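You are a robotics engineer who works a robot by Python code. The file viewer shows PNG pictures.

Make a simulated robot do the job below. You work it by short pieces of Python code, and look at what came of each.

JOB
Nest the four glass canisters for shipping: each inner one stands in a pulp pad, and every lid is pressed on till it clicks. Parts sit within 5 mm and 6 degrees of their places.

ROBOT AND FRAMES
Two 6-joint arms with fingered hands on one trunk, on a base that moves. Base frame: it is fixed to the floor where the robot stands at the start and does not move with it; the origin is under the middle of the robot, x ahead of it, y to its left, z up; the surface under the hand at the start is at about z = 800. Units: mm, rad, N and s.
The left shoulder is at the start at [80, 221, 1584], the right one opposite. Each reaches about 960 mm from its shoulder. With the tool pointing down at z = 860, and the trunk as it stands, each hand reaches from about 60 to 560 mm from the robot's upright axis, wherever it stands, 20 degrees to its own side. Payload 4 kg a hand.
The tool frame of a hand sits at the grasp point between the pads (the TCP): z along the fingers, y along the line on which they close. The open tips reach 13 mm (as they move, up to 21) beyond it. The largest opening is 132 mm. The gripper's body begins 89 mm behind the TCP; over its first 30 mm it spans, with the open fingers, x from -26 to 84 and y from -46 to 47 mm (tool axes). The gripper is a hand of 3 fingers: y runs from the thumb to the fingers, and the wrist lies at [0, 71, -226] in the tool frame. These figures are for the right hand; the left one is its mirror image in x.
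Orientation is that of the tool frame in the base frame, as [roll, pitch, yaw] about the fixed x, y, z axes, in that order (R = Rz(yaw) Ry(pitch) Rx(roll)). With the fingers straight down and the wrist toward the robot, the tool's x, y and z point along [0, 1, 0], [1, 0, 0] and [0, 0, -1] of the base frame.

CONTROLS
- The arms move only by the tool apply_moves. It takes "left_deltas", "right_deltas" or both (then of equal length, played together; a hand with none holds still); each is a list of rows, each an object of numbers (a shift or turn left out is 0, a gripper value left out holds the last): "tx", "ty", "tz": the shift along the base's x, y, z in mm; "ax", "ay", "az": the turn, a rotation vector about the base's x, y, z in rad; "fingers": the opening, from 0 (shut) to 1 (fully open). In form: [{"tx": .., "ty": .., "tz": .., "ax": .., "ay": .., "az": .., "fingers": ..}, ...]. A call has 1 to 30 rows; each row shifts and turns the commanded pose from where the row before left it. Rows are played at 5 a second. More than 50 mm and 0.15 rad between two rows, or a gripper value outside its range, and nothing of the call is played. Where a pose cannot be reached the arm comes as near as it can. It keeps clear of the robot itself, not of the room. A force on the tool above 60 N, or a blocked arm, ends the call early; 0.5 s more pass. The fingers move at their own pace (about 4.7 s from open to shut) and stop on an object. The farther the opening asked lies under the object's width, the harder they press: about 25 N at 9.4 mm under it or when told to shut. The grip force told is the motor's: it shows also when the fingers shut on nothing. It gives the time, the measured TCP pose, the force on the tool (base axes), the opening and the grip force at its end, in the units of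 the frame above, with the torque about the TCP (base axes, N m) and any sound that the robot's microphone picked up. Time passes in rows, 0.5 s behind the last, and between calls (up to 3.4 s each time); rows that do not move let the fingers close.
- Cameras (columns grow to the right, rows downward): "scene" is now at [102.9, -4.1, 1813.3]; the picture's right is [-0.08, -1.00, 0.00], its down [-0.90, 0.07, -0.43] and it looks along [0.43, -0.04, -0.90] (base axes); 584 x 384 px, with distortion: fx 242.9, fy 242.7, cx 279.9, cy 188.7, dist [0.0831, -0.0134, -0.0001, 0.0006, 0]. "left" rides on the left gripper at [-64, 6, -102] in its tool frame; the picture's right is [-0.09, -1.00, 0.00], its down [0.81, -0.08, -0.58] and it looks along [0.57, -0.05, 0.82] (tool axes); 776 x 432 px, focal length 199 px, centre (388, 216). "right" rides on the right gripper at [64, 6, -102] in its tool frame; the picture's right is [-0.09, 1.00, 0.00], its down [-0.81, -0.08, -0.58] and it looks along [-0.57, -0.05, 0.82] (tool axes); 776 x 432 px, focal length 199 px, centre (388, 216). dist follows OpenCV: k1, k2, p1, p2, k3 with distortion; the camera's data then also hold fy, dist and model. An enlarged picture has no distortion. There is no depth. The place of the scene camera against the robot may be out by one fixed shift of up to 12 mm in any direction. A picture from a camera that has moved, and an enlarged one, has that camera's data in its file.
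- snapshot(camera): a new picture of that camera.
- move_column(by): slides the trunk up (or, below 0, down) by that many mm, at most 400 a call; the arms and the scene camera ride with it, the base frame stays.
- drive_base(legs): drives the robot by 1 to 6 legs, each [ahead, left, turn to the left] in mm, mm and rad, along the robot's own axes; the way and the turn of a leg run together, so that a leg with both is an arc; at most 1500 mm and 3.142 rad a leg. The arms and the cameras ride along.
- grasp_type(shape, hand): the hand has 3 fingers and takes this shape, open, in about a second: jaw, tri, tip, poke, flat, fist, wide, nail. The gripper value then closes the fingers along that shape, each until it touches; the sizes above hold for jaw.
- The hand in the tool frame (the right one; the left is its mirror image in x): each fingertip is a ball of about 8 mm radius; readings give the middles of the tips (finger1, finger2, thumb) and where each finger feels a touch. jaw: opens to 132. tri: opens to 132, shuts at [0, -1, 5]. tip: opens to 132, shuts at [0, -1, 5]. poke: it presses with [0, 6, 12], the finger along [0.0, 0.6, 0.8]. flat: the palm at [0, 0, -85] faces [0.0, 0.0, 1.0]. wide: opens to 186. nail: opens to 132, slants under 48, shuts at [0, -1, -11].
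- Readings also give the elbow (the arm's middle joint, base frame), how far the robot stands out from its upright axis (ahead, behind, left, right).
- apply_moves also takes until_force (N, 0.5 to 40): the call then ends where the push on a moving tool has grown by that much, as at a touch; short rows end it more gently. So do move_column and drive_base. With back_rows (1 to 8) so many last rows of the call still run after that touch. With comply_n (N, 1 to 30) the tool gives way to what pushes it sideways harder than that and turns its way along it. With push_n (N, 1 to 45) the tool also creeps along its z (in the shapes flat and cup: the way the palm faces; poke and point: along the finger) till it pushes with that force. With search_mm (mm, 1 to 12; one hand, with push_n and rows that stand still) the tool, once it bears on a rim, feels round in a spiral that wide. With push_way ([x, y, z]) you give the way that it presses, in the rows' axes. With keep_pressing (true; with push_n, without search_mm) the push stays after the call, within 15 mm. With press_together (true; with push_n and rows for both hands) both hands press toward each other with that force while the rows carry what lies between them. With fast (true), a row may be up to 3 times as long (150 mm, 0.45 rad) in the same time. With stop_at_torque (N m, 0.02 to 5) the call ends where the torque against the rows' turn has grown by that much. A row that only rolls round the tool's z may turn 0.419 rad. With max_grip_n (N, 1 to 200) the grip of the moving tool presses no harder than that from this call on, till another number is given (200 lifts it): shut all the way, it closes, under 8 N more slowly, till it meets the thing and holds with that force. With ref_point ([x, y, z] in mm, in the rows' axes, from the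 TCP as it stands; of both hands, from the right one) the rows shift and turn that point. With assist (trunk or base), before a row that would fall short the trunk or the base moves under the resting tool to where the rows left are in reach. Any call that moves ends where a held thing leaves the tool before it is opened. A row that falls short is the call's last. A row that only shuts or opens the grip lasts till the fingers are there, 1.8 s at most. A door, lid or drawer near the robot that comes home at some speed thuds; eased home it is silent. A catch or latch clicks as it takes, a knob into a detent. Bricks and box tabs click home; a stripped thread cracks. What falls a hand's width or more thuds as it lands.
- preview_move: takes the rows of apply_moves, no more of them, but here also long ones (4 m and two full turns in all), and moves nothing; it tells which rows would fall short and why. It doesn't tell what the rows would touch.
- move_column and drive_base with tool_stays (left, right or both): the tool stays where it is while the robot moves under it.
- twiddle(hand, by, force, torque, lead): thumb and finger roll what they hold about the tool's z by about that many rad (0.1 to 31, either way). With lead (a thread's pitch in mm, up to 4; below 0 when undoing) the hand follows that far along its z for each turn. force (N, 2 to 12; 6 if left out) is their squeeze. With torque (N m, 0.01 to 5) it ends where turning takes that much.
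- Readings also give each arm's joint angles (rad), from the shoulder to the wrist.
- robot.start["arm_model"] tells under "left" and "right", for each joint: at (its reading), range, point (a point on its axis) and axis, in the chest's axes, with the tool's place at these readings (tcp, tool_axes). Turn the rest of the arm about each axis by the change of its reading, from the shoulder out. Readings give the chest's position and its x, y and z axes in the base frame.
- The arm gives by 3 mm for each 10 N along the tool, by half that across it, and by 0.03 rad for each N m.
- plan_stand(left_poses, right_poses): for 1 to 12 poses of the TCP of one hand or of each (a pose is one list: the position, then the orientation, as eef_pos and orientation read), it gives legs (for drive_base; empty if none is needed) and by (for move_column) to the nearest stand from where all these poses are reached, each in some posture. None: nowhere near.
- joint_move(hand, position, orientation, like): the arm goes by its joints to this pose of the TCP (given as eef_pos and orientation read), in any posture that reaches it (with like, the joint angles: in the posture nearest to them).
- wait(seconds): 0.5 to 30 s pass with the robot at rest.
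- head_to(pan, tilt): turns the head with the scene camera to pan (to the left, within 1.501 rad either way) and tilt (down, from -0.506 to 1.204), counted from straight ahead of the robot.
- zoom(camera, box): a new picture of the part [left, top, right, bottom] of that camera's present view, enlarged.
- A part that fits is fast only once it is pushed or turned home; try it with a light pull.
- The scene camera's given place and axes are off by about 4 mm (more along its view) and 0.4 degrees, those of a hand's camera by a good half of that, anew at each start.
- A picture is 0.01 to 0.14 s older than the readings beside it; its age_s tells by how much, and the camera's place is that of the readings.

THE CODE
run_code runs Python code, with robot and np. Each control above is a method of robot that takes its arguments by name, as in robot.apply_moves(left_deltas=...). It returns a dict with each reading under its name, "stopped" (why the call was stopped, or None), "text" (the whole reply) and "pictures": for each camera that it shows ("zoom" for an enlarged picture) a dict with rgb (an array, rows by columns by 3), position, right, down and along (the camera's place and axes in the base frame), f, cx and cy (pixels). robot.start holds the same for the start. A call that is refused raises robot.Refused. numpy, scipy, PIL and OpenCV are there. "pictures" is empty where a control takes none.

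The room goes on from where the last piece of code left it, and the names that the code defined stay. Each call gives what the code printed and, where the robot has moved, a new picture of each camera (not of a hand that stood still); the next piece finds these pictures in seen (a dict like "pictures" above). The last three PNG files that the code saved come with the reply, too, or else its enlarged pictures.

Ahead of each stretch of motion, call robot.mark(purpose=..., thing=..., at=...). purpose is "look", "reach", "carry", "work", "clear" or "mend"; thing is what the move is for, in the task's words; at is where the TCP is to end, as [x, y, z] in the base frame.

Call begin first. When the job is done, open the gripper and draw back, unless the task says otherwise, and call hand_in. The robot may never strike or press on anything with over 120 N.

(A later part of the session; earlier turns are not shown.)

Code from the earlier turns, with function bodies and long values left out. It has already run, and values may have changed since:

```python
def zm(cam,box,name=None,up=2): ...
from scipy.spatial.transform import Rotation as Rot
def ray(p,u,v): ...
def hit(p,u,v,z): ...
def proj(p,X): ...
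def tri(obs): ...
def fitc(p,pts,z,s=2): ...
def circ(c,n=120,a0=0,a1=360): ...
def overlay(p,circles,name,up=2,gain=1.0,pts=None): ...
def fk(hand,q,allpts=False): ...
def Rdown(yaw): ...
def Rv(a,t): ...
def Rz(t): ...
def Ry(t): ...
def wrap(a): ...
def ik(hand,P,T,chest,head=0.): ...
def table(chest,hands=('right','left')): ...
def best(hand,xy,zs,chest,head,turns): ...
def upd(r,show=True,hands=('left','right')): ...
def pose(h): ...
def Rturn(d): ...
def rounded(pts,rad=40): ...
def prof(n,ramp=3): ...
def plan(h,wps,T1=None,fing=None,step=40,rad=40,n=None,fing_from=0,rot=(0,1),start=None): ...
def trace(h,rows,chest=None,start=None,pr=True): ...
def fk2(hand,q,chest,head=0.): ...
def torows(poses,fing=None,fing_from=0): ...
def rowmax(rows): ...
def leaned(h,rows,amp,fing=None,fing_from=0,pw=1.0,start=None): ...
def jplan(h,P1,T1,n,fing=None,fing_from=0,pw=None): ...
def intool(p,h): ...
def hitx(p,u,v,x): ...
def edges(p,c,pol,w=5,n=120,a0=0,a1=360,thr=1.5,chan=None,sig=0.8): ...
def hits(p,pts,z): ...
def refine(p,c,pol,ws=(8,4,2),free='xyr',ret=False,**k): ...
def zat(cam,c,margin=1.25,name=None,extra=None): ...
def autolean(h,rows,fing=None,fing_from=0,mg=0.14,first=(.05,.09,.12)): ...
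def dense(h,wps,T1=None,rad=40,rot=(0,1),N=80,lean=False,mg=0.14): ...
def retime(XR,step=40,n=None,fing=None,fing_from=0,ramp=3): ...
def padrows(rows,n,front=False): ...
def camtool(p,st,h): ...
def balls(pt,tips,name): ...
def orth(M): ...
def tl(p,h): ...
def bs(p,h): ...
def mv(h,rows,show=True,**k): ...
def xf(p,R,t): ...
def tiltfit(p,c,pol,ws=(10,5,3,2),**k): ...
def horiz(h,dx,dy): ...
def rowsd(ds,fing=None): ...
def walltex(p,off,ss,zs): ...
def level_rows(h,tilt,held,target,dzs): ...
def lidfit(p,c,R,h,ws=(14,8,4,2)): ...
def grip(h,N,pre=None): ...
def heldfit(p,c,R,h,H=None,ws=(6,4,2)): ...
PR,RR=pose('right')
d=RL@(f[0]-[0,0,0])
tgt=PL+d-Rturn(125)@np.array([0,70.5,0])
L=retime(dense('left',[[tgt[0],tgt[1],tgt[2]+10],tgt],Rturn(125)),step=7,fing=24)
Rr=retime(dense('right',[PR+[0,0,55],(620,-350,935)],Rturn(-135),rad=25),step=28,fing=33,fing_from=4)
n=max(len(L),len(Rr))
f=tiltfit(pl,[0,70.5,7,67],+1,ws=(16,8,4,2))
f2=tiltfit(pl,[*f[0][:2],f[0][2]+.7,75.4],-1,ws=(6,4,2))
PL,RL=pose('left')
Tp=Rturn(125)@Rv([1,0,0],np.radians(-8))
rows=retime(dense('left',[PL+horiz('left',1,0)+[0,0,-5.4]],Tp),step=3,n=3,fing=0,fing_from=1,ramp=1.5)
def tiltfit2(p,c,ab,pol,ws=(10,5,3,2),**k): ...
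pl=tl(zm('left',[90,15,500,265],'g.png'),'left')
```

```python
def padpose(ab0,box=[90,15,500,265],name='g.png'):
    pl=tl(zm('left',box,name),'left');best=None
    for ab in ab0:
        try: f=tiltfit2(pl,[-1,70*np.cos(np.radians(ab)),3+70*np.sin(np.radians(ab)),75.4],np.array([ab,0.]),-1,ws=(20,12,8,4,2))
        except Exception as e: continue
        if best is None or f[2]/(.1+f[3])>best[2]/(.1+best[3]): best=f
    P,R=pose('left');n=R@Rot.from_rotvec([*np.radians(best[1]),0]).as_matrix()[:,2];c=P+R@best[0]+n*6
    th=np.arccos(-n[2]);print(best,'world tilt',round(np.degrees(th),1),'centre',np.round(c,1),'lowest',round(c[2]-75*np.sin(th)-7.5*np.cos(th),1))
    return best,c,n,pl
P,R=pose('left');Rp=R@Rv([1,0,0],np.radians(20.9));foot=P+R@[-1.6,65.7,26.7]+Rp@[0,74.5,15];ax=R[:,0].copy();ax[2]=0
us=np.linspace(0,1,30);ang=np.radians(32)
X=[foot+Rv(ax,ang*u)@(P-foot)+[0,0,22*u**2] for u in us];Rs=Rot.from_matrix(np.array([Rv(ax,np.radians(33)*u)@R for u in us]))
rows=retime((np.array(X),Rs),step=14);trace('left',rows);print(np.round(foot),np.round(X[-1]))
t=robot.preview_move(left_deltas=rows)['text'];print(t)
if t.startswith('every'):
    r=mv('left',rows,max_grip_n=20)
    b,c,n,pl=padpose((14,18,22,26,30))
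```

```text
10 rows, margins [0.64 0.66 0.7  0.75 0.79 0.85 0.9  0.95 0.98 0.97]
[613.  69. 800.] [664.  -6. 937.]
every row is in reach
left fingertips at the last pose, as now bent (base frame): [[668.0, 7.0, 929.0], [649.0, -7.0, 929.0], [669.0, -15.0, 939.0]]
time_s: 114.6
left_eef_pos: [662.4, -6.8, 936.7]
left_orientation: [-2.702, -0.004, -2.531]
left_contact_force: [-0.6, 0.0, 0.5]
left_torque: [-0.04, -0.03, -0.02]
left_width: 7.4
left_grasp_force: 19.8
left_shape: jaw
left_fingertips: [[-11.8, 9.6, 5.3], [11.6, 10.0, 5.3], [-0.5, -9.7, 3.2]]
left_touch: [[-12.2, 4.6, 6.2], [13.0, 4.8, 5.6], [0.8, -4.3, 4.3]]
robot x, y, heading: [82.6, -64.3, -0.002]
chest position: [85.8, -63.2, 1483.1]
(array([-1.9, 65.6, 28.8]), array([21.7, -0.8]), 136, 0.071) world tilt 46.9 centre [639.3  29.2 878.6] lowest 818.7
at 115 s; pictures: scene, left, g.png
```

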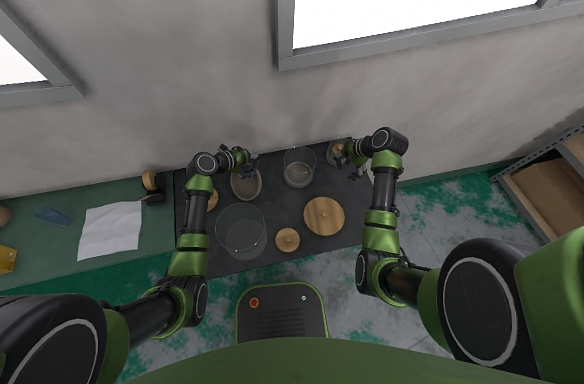

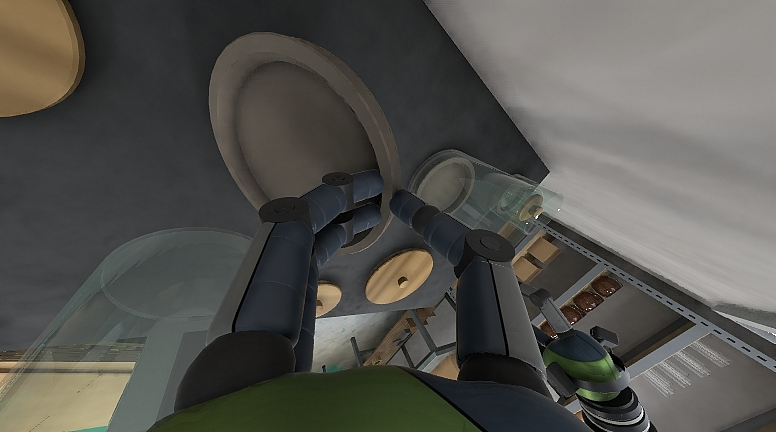

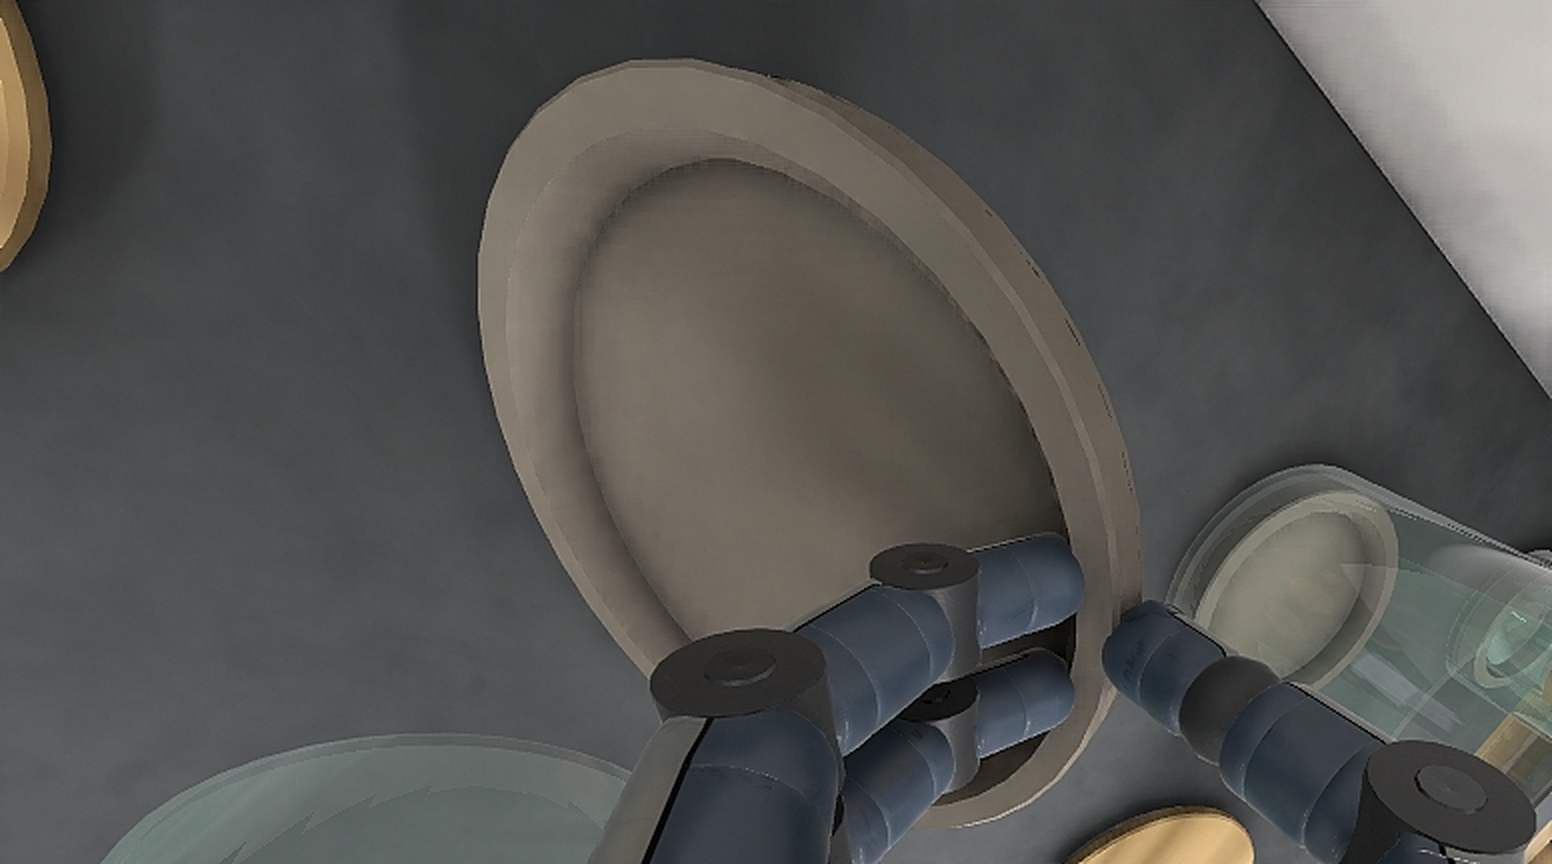

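```python
P,R=pose('left');ct=R.T@(c-P)
TA=Rturn(108)@Rv([1,0,0],np.radians(26));PA=np.array([434.5,40.5,1046])-TA@ct;print(PA)
rows=retime(dense('left',[[P[0],P[1],PA[2]+8],PA],TA,rad=55,rot=(.1,1)),step=32)
o=trace('left',rows);print(np.round(o[-1][2],2))
t=robot.preview_move(left_deltas=rows+[dict(tz=-45)]*4)['text'];print(t)
if t.startswith('every'):
    r=mv('left',rows)
    b,c,n,pl=padpose((20,23,26),box=[120,10,560,285])
    pb=bs(pl,'left') if False else None
    plb=bs(zm('left',[120,10,560,285]),'left')
    ra=refine(plb,[434.5,40.5,967,80],-1,ws=(12,8,4,2),thr=.6,free='xyz');print(ra)
    overlay(plb,[ra[0]],'g.png',gain=1.6)
    sc=zat('scene',[421.7,38.5,968,80],extra=[421.7,38.5,800,80],name='s.png',margin=1.4)
```

```text
[4.45562507e+02 3.99155292e-02 1.10468001e+03]
15 rows, margins [0.95 0.9  0.84 0.78 0.72 0.67 0.59 0.49 0.42 0.34 0.27 0.2  0.15 0.12
 0.1 ]
[-0.01 -0.28  0.    2.46  1.04 -1.56  2.25]
every row is in reach
left fingertips at the last pose, as now bent (base frame): [[455.0, 11.0, 916.0], [432.0, 4.0, 916.0], [449.0, -9.0, 927.0]]
time_s: 118.1
left_eef_pos: [447.5, 0.1, 1106.1]
left_orientation: [-2.692, -0.001, -2.821]
left_contact_force: [-0.5, 0.8, 0.6]
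left_torque: [0.04, -0.02, -0.02]
left_width: 7.4
left_grasp_force: 20.0
left_shape: jaw
left_fingertips: [[-11.8, 9.6, 5.3], [12.0, 10.0, 3.8], [-0.3, -10.6, 2.6]]
left_touch: [[-12.1, 3.9, 5.8], [13.1, 5.3, 6.5], [-0.5, -5.3, 5.5]]
robot x, y, heading: [82.6, -64.3, -0.002]
chest position: [84.3, -62.8, 1483.5]
(array([-2.4, 59.5, 23.2]), array([19.9, -2.2]), 87, 0.092) world tilt 45.7 centre [ 437.6   38.1 1055.2] lowest 996.2
(array([438.1,  39.5, 975.7,  80. ]), (44, 0.18))
at 118 s; pictures: scene, left, g.png, s.png
```

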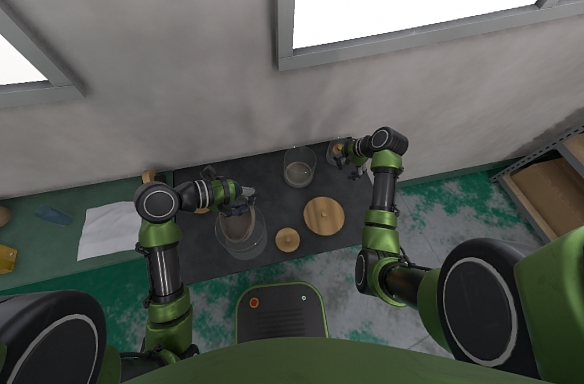

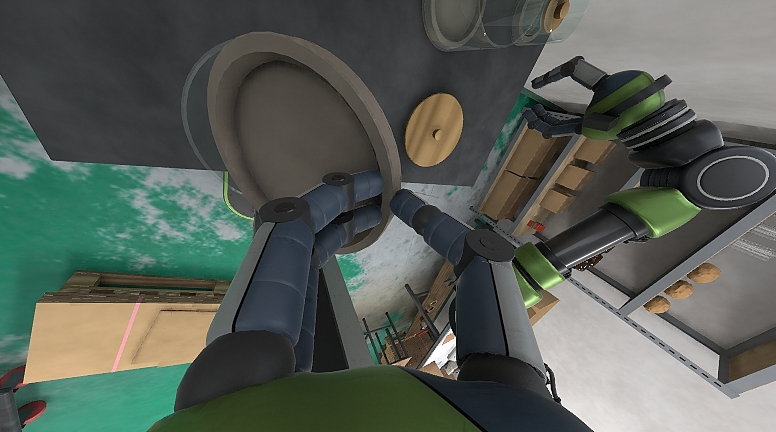

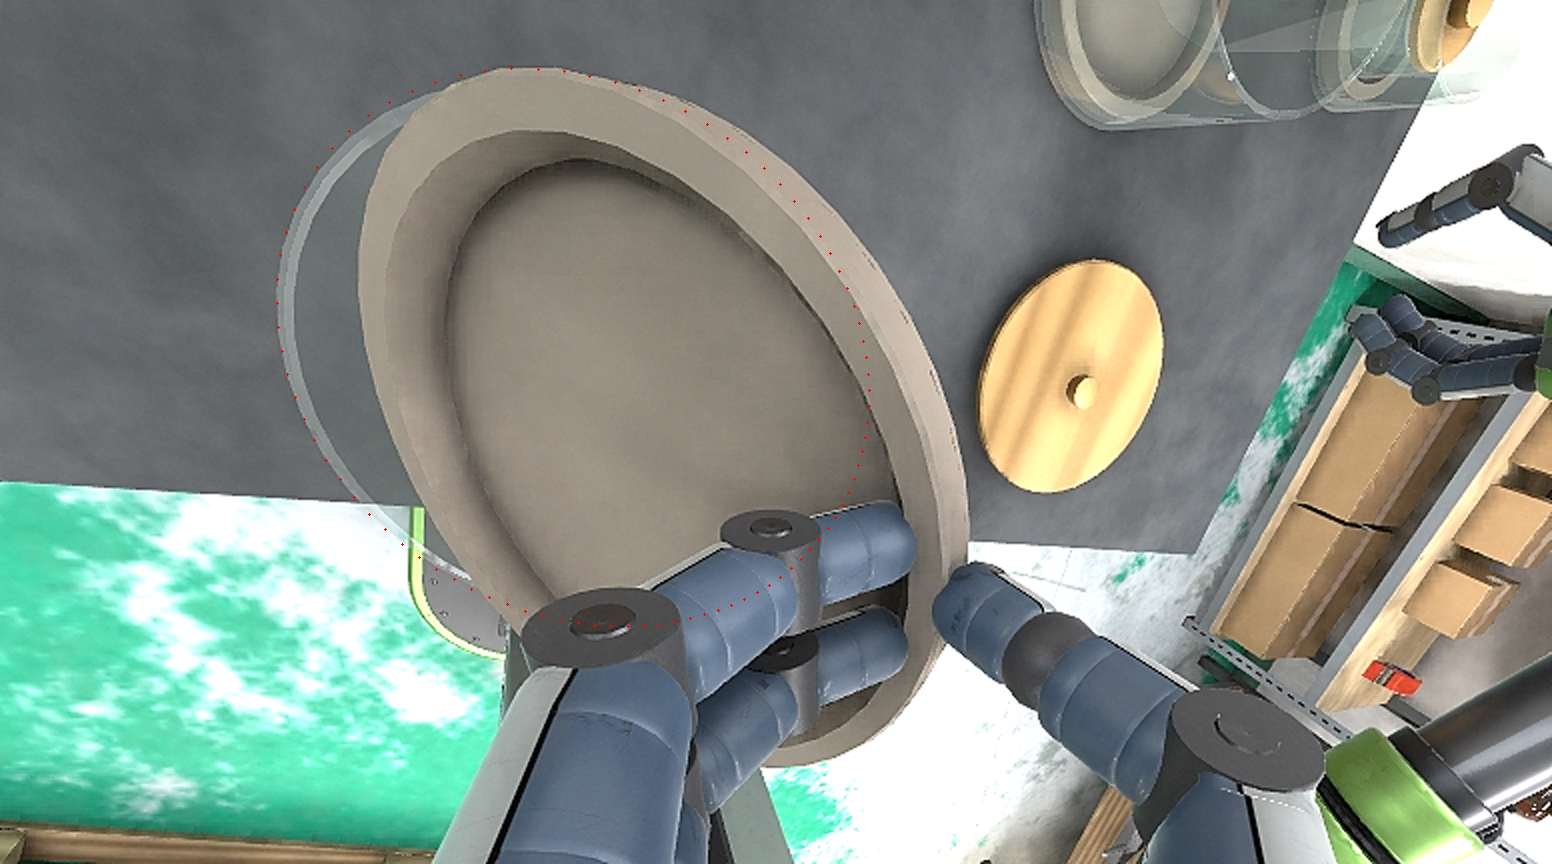

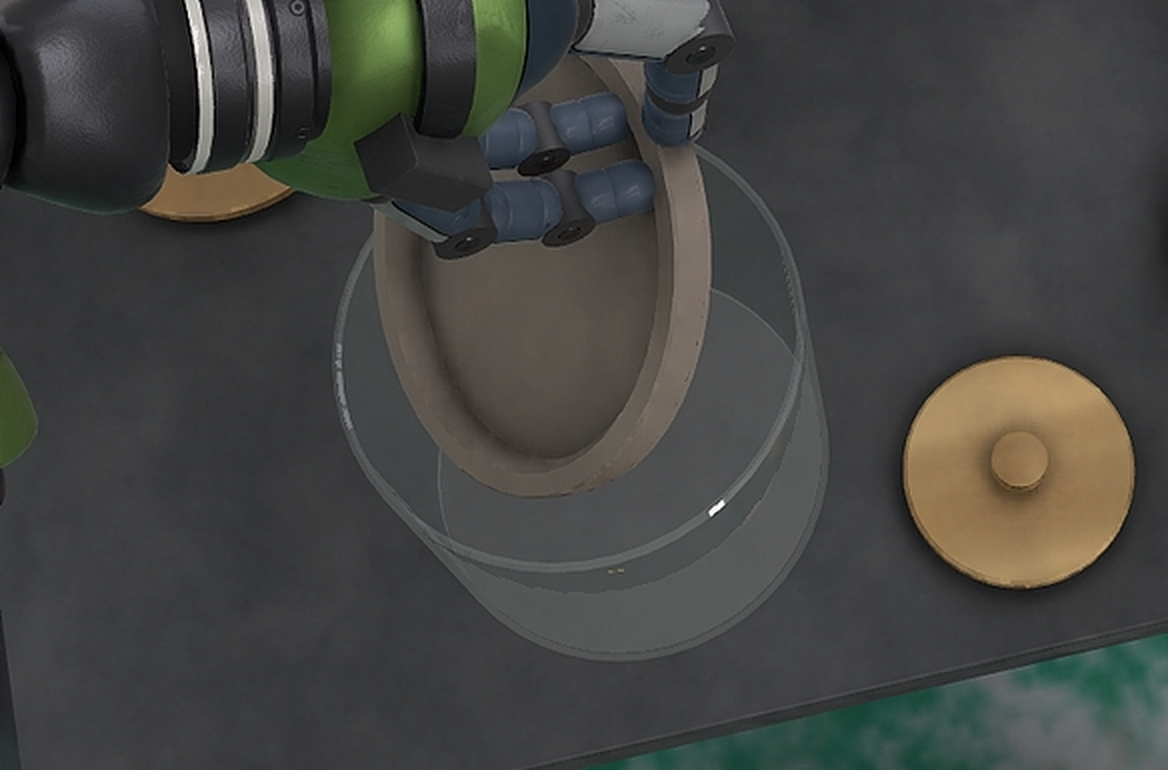

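```python
def padpose2(prev,box=[120,10,560,285],name=None):
    z=zm('left',box,name);pl=tl(z,'left')
    f=tiltfit2(pl,[*prev[0],67],np.array(prev[1],float),+1,ws=(5,4,3,2),thr=.6)
    P,R=pose('left');Rp=Rot.from_rotvec([*np.radians(f[1]),0]).as_matrix();n=R@Rp[:,2];c=P+R@f[0]+n*8
    g=tiltfit2(pl,[*(f[0]+Rp[:,2]*.7),75.4],np.array(f[1],float),-1,ws=(5,4,3,2),a0=-30,a1=200)
    th=np.arccos(-n[2]);print('in',f,'out',g,'\nworld tilt',round(np.degrees(th),1),'toward',round(np.degrees(np.arctan2(-n[1],-n[0])),1),'centre',np.round(c,1),'lowest',round(c[2]-75*np.sin(th)-7.5*np.cos(th),1))
    return f,c,n,bs(z,'left'),xf(pl,Rp,f[0])
f,c,n,plb,px=padpose2(([-2.5,65,26.8],[21.7,-.8]))
pts=[(278,300),(300,200),(360,125),(425,93),(305,420),(365,500)]
for z in (962,967,972): print(z,fitc(plb,pts,z))
e=fitc(plb,pts,967)
ra=refine(plb,[e[0],e[1],967,e[2]/2],-1,ws=(5,3,2),thr=.6,a0=45,a1=170);print(ra)
for z in (964,967,970): print(refine(plb,[*ra[0][:2],z,80],-1,ws=(8,5,3,2),thr=.6,a0=45,a1=170,free='xy'))
overlay(px,[[0,0,0,67],[0,0,.7,75.4],[0,0,14.5,75.5]],'o.png',gain=1.6)
```

```text
in (array([-2.6, 65.5, 26.4]), array([21.4, -1.3]), 119, 0.075) out (array([-1.8, 63.4, 26. ]), array([21. , -1.7]), 124, 0.079) 
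world tilt 47.2 toward 110.0 centre [ 437.    40.5 1048.4] lowest 988.3
962 [4.356e+02 4.310e+01 1.591e+02 3.000e-01]
967 [4.369e+02 4.370e+01 1.557e+02 3.000e-01]
972 [4.381e+02 4.420e+01 1.524e+02 3.000e-01]
(array([435.6,  42.7, 967. ,  78.9]), (91, 0.08))
(array([434.8,  42.3, 964. ,  80. ]), (91, 0.09))
(array([435.4,  41.5, 967. ,  80. ]), (88, 0.06))
(array([436.1,  40.8, 970. ,  80. ]), (85, 0.09))
at 118 s; pictures: o.png
```

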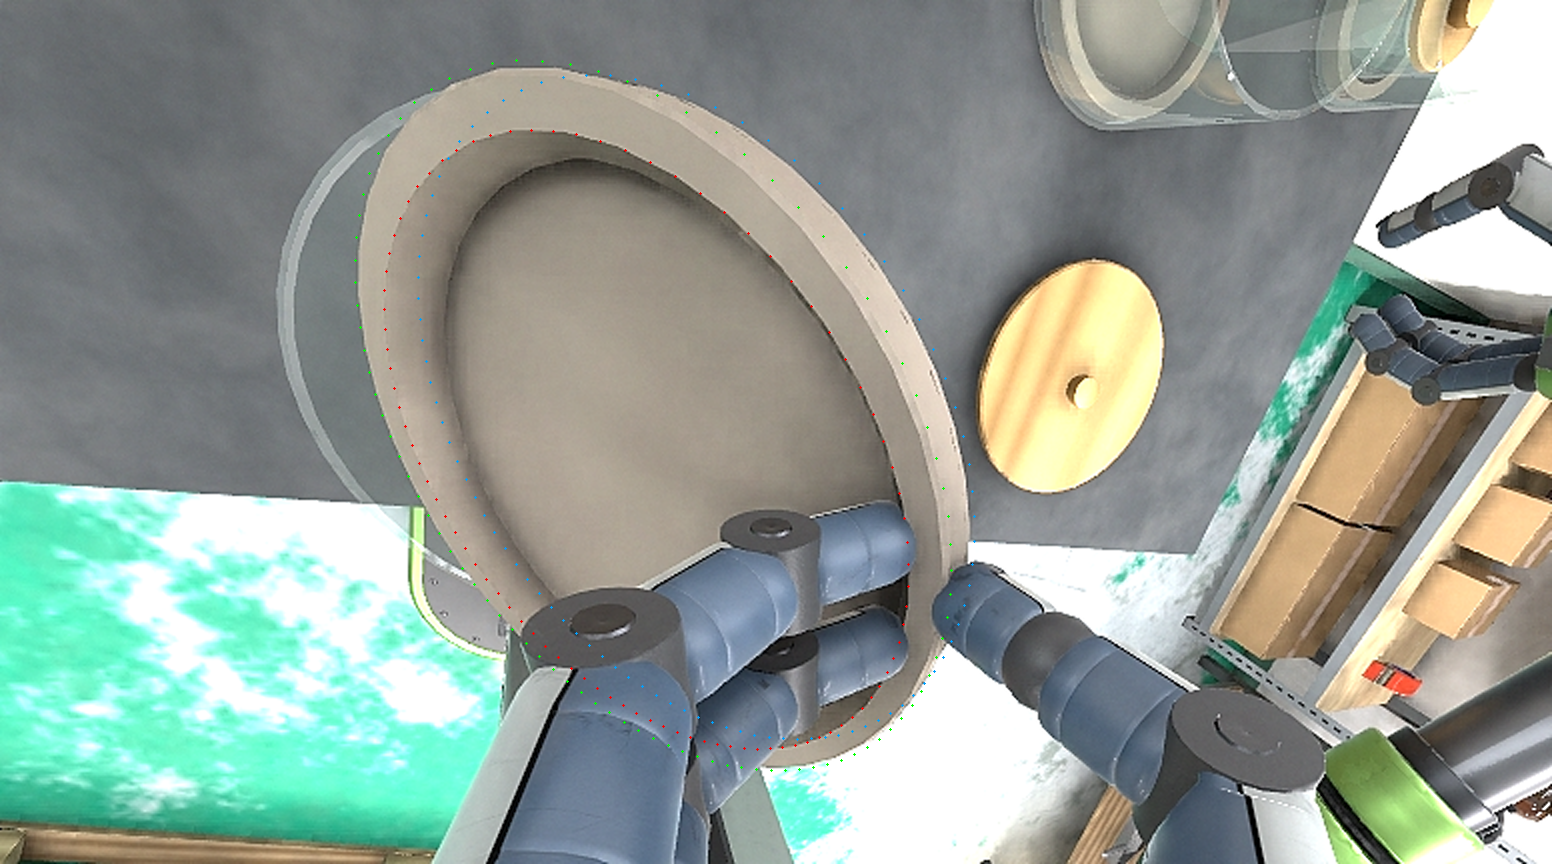

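```python
d=np.array([-2.3,2.7,0])
r=mv('left',rowsd([d*.5+[0,0,-7],d*.5+[0,0,-14],[0,0,-16],[0,0,-14],[0,0,-9],[0,0,-4]]))
f,c,n,plb,px=padpose2(f,box=[60,0,560,285])
best=refine(plb,[435.2,41.8,966,80],-1,ws=(8,5,3,2),thr=.6,a0=25,a1=170,free='xyz');print(best)
for z in (963,966,969): print(refine(plb,[*best[0][:2],z,80],-1,ws=(8,5,3,2),thr=.6,a0=25,a1=170,free='xy'))
overlay(plb,[best[0],[*best[0][:2],803,80]],'o.png',gain=1.6)
sc=zat('scene',[421.7,38.5,968,80],extra=[421.7,38.5,800,80],name='s.png',margin=1.2)
```

```text
time_s: 119.6
left_eef_pos: [444.7, 3.6, 1042.1]
left_orientation: [-2.691, -0.004, -2.821]
left_contact_force: [-0.5, -1.0, -0.2]
left_torque: [-0.02, -0.03, 0.02]
left_width: 6.6
left_grasp_force: 20.2
left_shape: jaw
left_fingertips: [[-12.2, 8.9, 5.0], [12.0, 9.5, 4.1], [-0.3, -10.6, 2.6]]
left_touch: [[-12.4, 4.0, 5.7], [12.9, 3.6, 6.0], [0.9, -6.1, 6.4]]
robot x, y, heading: [82.6, -64.3, -0.002]
chest position: [84.2, -62.8, 1483.5]
in (array([-2.8, 65.2, 26.2]), array([20.7, -1.8]), 102, 0.076) out (array([-2.1, 63.1, 26.3]), array([20. , -2.1]), 127, 0.019) 
world tilt 46.5 toward 110.6 centre [434.3  43.9 984.6] lowest 925.0
(array([435.7,  41.9, 964.6,  80. ]), (103, 0.11))
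(array([435.2,  42.4, 963. ,  80. ]), (99, 0.16))
(array([435.9,  41.4, 966. ,  80. ]), (94, 0.07))
(array([436.2,  40.6, 969. ,  80. ]), (85, 0.1))
at 120 s; pictures: scene, left, o.png, s.png
```

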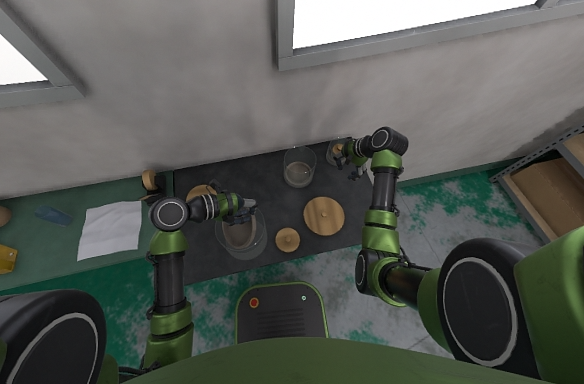

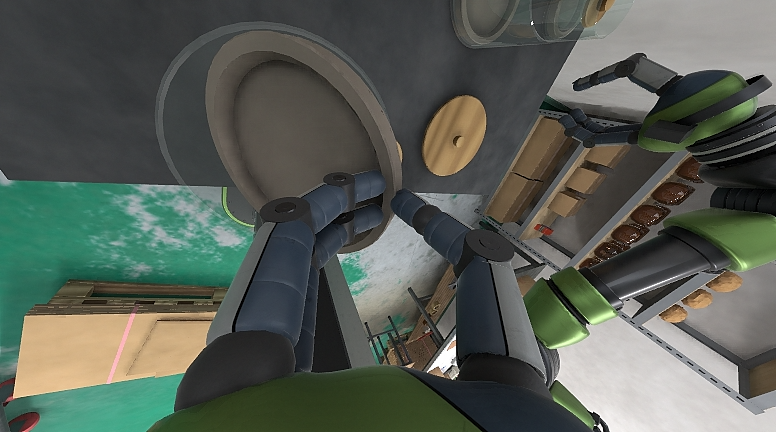

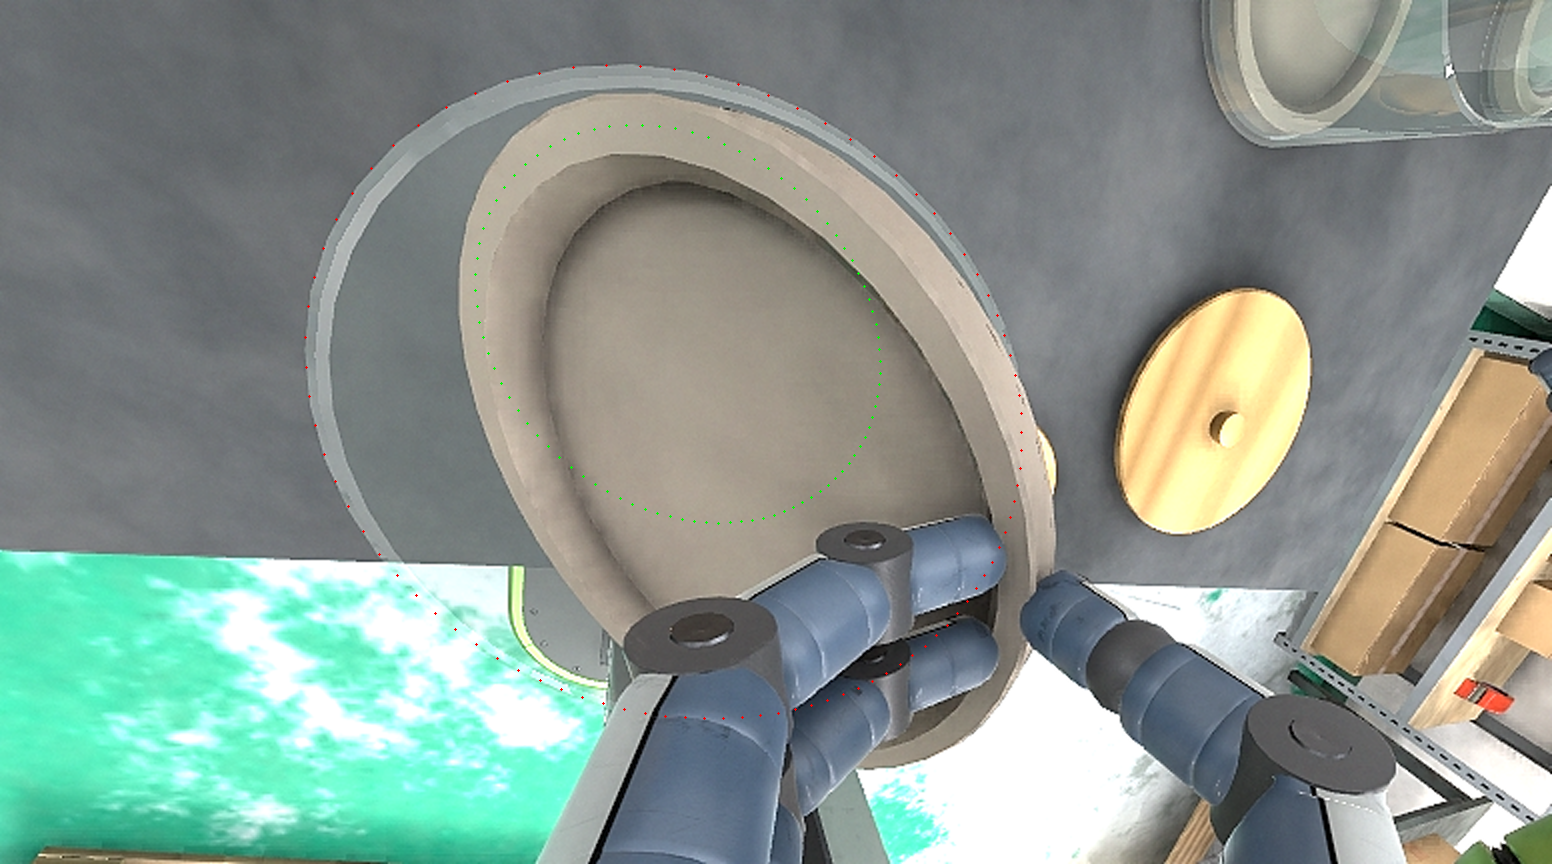

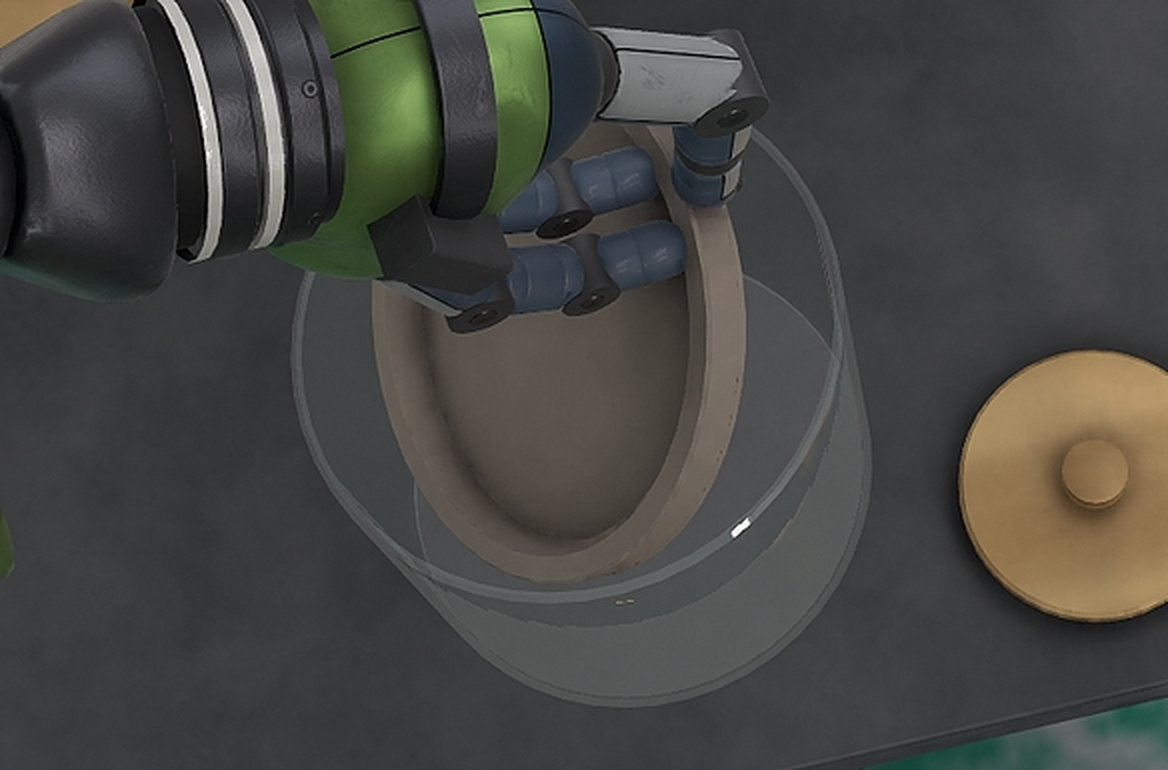

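```python
d=np.array([.85,.3,0])
r=mv('left',rowsd([d+[0,0,-6]]+[[0,0,-10]]*10+[[0,0,-6],[0,0,-4]]),until_force=3)
f,c,n,plb,px=padpose2(f,box=[60,0,560,285])
plf=bs(robot.snapshot(camera='left')['pictures']['left'],'left')
best=refine(plf,[435.7,41.8,965,80],-1,ws=(6,4,3,2),thr=.6,a0=-60,a1=170,free='xyz');print(best)
sc=zat('scene',[421.7,38.5,968,80],extra=[421.7,38.5,800,80],name='s.png',margin=1.2)
q=bs(zm('right',[260,295,420,395],'side.png'),'right')
```

```text
time_s: 124.7
left_eef_pos: [444.6, 4.3, 927.6]
left_orientation: [-2.691, -0.004, -2.821]
left_contact_force: [0.3, 0.3, 0.1]
left_torque: [0.02, -0.03, 0.0]
left_width: 6.6
left_grasp_force: 19.7
left_shape: jaw
left_fingertips: [[-12.2, 8.9, 5.0], [12.0, 9.5, 4.1], [-0.3, -10.6, 2.6]]
left_touch: [[-11.9, 3.6, 6.0], [12.7, 3.7, 5.1], [-0.4, -5.3, 5.8]]
robot x, y, heading: [82.6, -64.3, -0.002]
chest position: [84.1, -62.8, 1483.5]
in (array([-3. , 65. , 26.3]), array([20.8, -1.9]), 109, 0.066) out (array([-2.3, 62.2, 25.9]), array([19.8, -2.4]), 125, 0.077) 
world tilt 46.6 toward 110.7 centre [434.5  44.4 870.1] lowest 810.4
(array([436.7,  41.3, 965.6,  80. ]), (34, 0.11))
at 125 s; pictures: scene, left, s.png, side.png
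```

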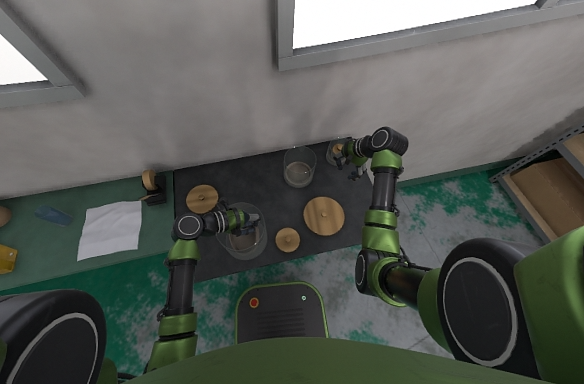

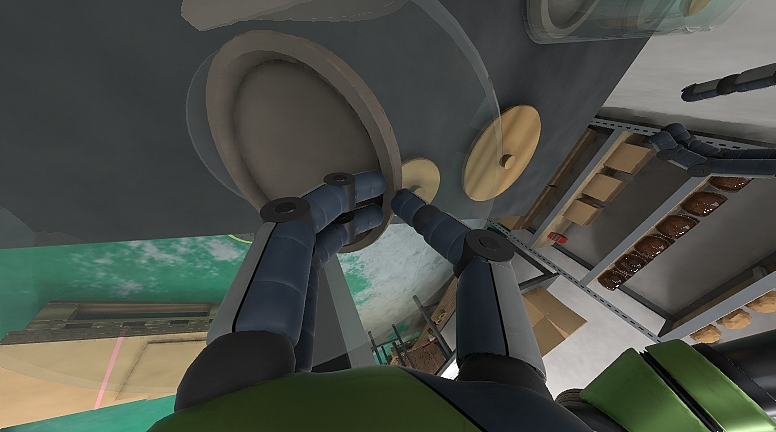

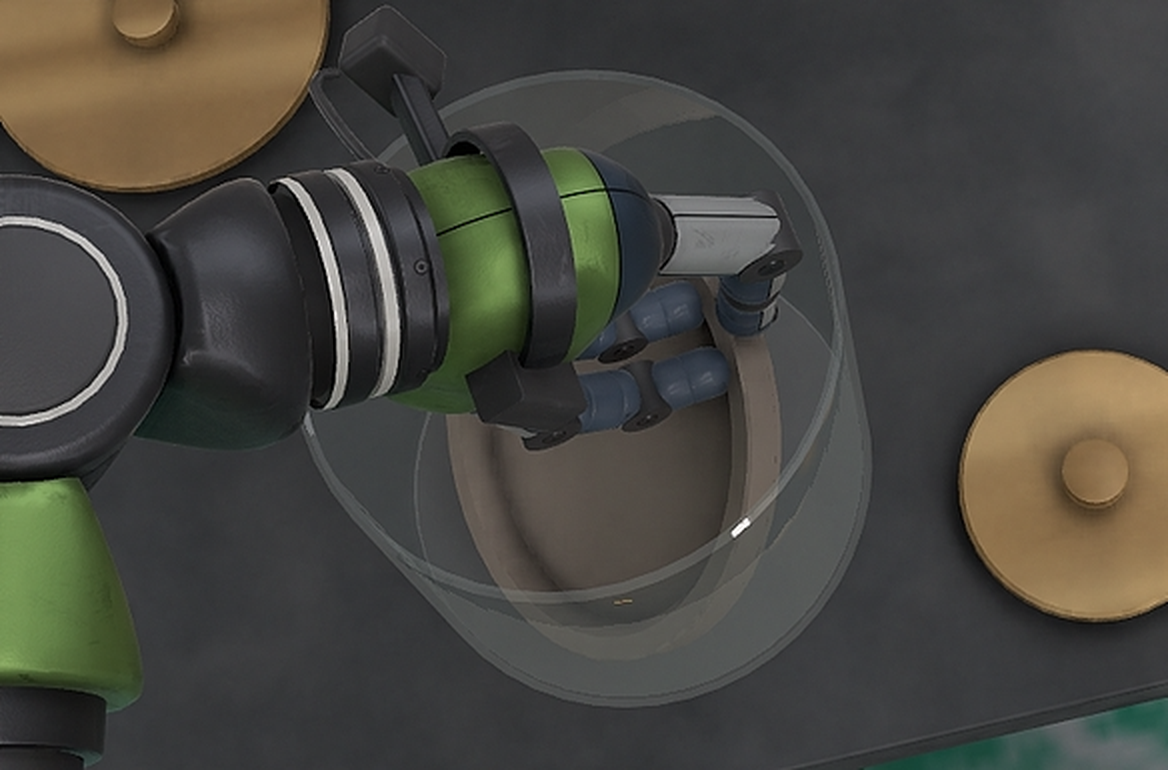

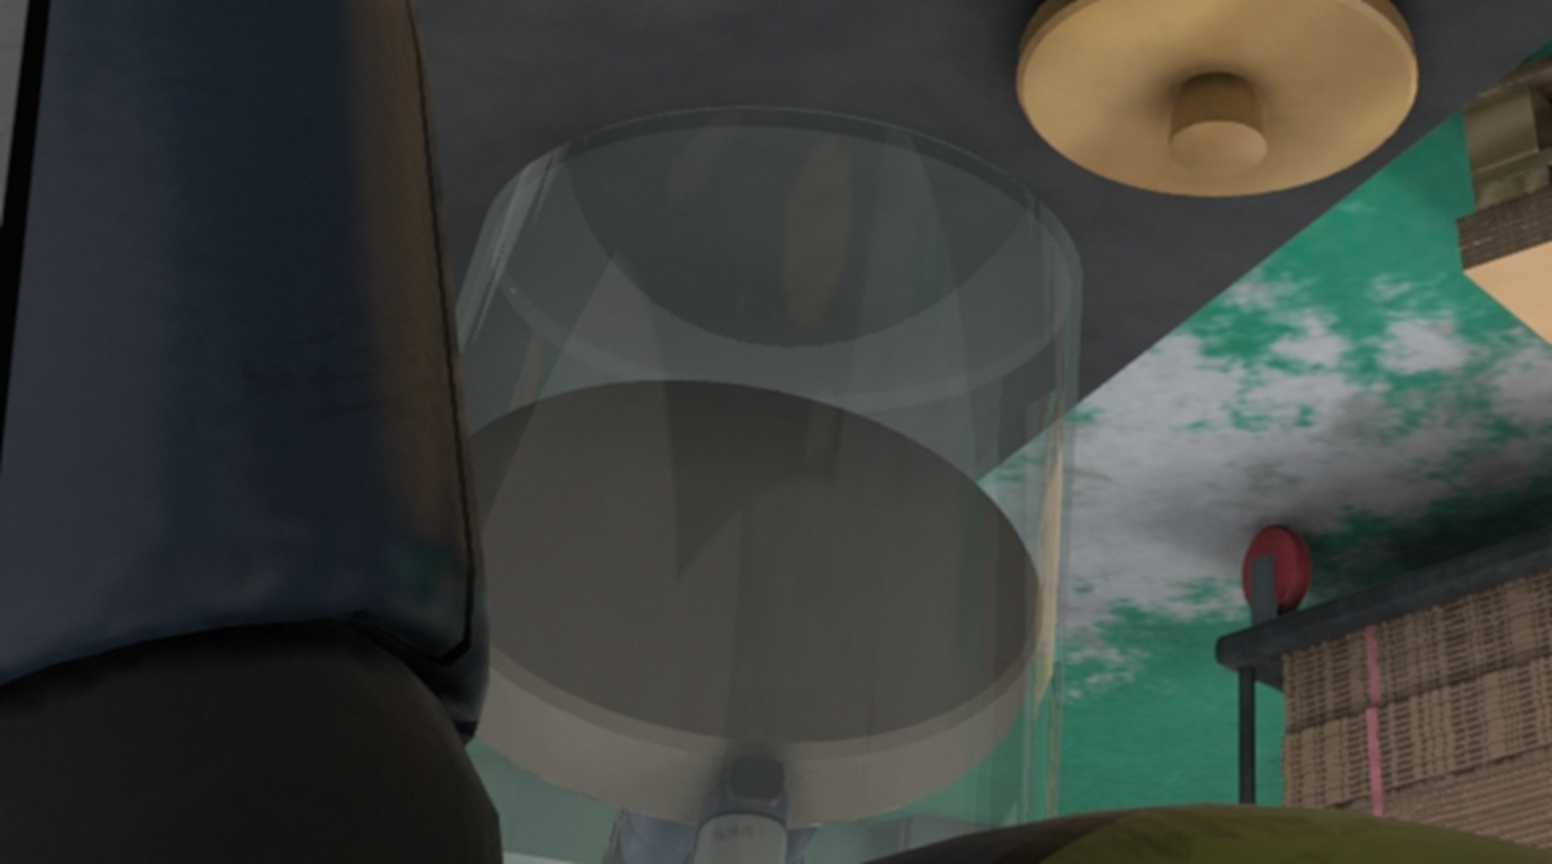

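```python
P,R=pose('left');out=np.array([np.cos(np.radians(-70)),np.sin(np.radians(-70)),0]);ax=R[:,0].copy();ax[2]=0;ax/=np.linalg.norm(ax)
rows=[dict(tx=.5,ty=.2,tz=-4.5)];ths=np.radians(np.linspace(46.5,34,8))
for a,b in zip(ths[:-1],ths[1:]):
    dr=(70.3*(np.cos(b)-np.cos(a))-9.5*(np.sin(b)-np.sin(a)))*.94;dz=144.8*(np.sin(b)-np.sin(a))+17*(np.cos(b)-np.cos(a));rv=ax*np.radians(1)
    rows.append(dict(tx=float(out[0]*dr),ty=float(out[1]*dr),tz=float(dz),ax=float(rv[0]),ay=float(rv[1])))
r=mv('left',rows,until_force=3.5,max_grip_n=10)
z=zm('left',[0,0,560,310],'g.png')
b,c,n,pl=padpose((0,4,8,12,16,20),box=[0,0,560,310])
sc=zat('scene',[421.7,38.5,968,80],extra=[421.7,38.5,800,80],name='s.png',margin=1.2)
q=bs(zm('right',[260,295,420,395],'side.png'),'right')
```

```text
time_s: 126.7
left_eef_pos: [447.1, -5.7, 899.9]
left_orientation: [-2.568, 0.0, -2.822]
left_contact_force: [0.3, 0.1, 1.6]
left_torque: [0.05, 0.05, -0.01]
left_width: 7.1
left_grasp_force: 9.2
left_shape: jaw
left_fingertips: [[-12.0, 8.4, 4.1], [12.0, 7.5, 3.0], [0.6, -13.5, 3.7]]
left_touch: [[-11.6, 2.7, 7.1], [12.8, 3.9, 7.3], [0.0, -7.8, 5.5]]
robot x, y, heading: [82.6, -64.3, -0.002]
chest position: [84.0, -62.9, 1483.5]
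(array([-2.5, 64.5,  4.3]), array([ 1.2, -1.9]), 100, 0.093) world tilt 34.1 centre [434.4  41.2 856.3] lowest 808.0
at 127 s; pictures: scene, left, g.png, s.png, side.png
```

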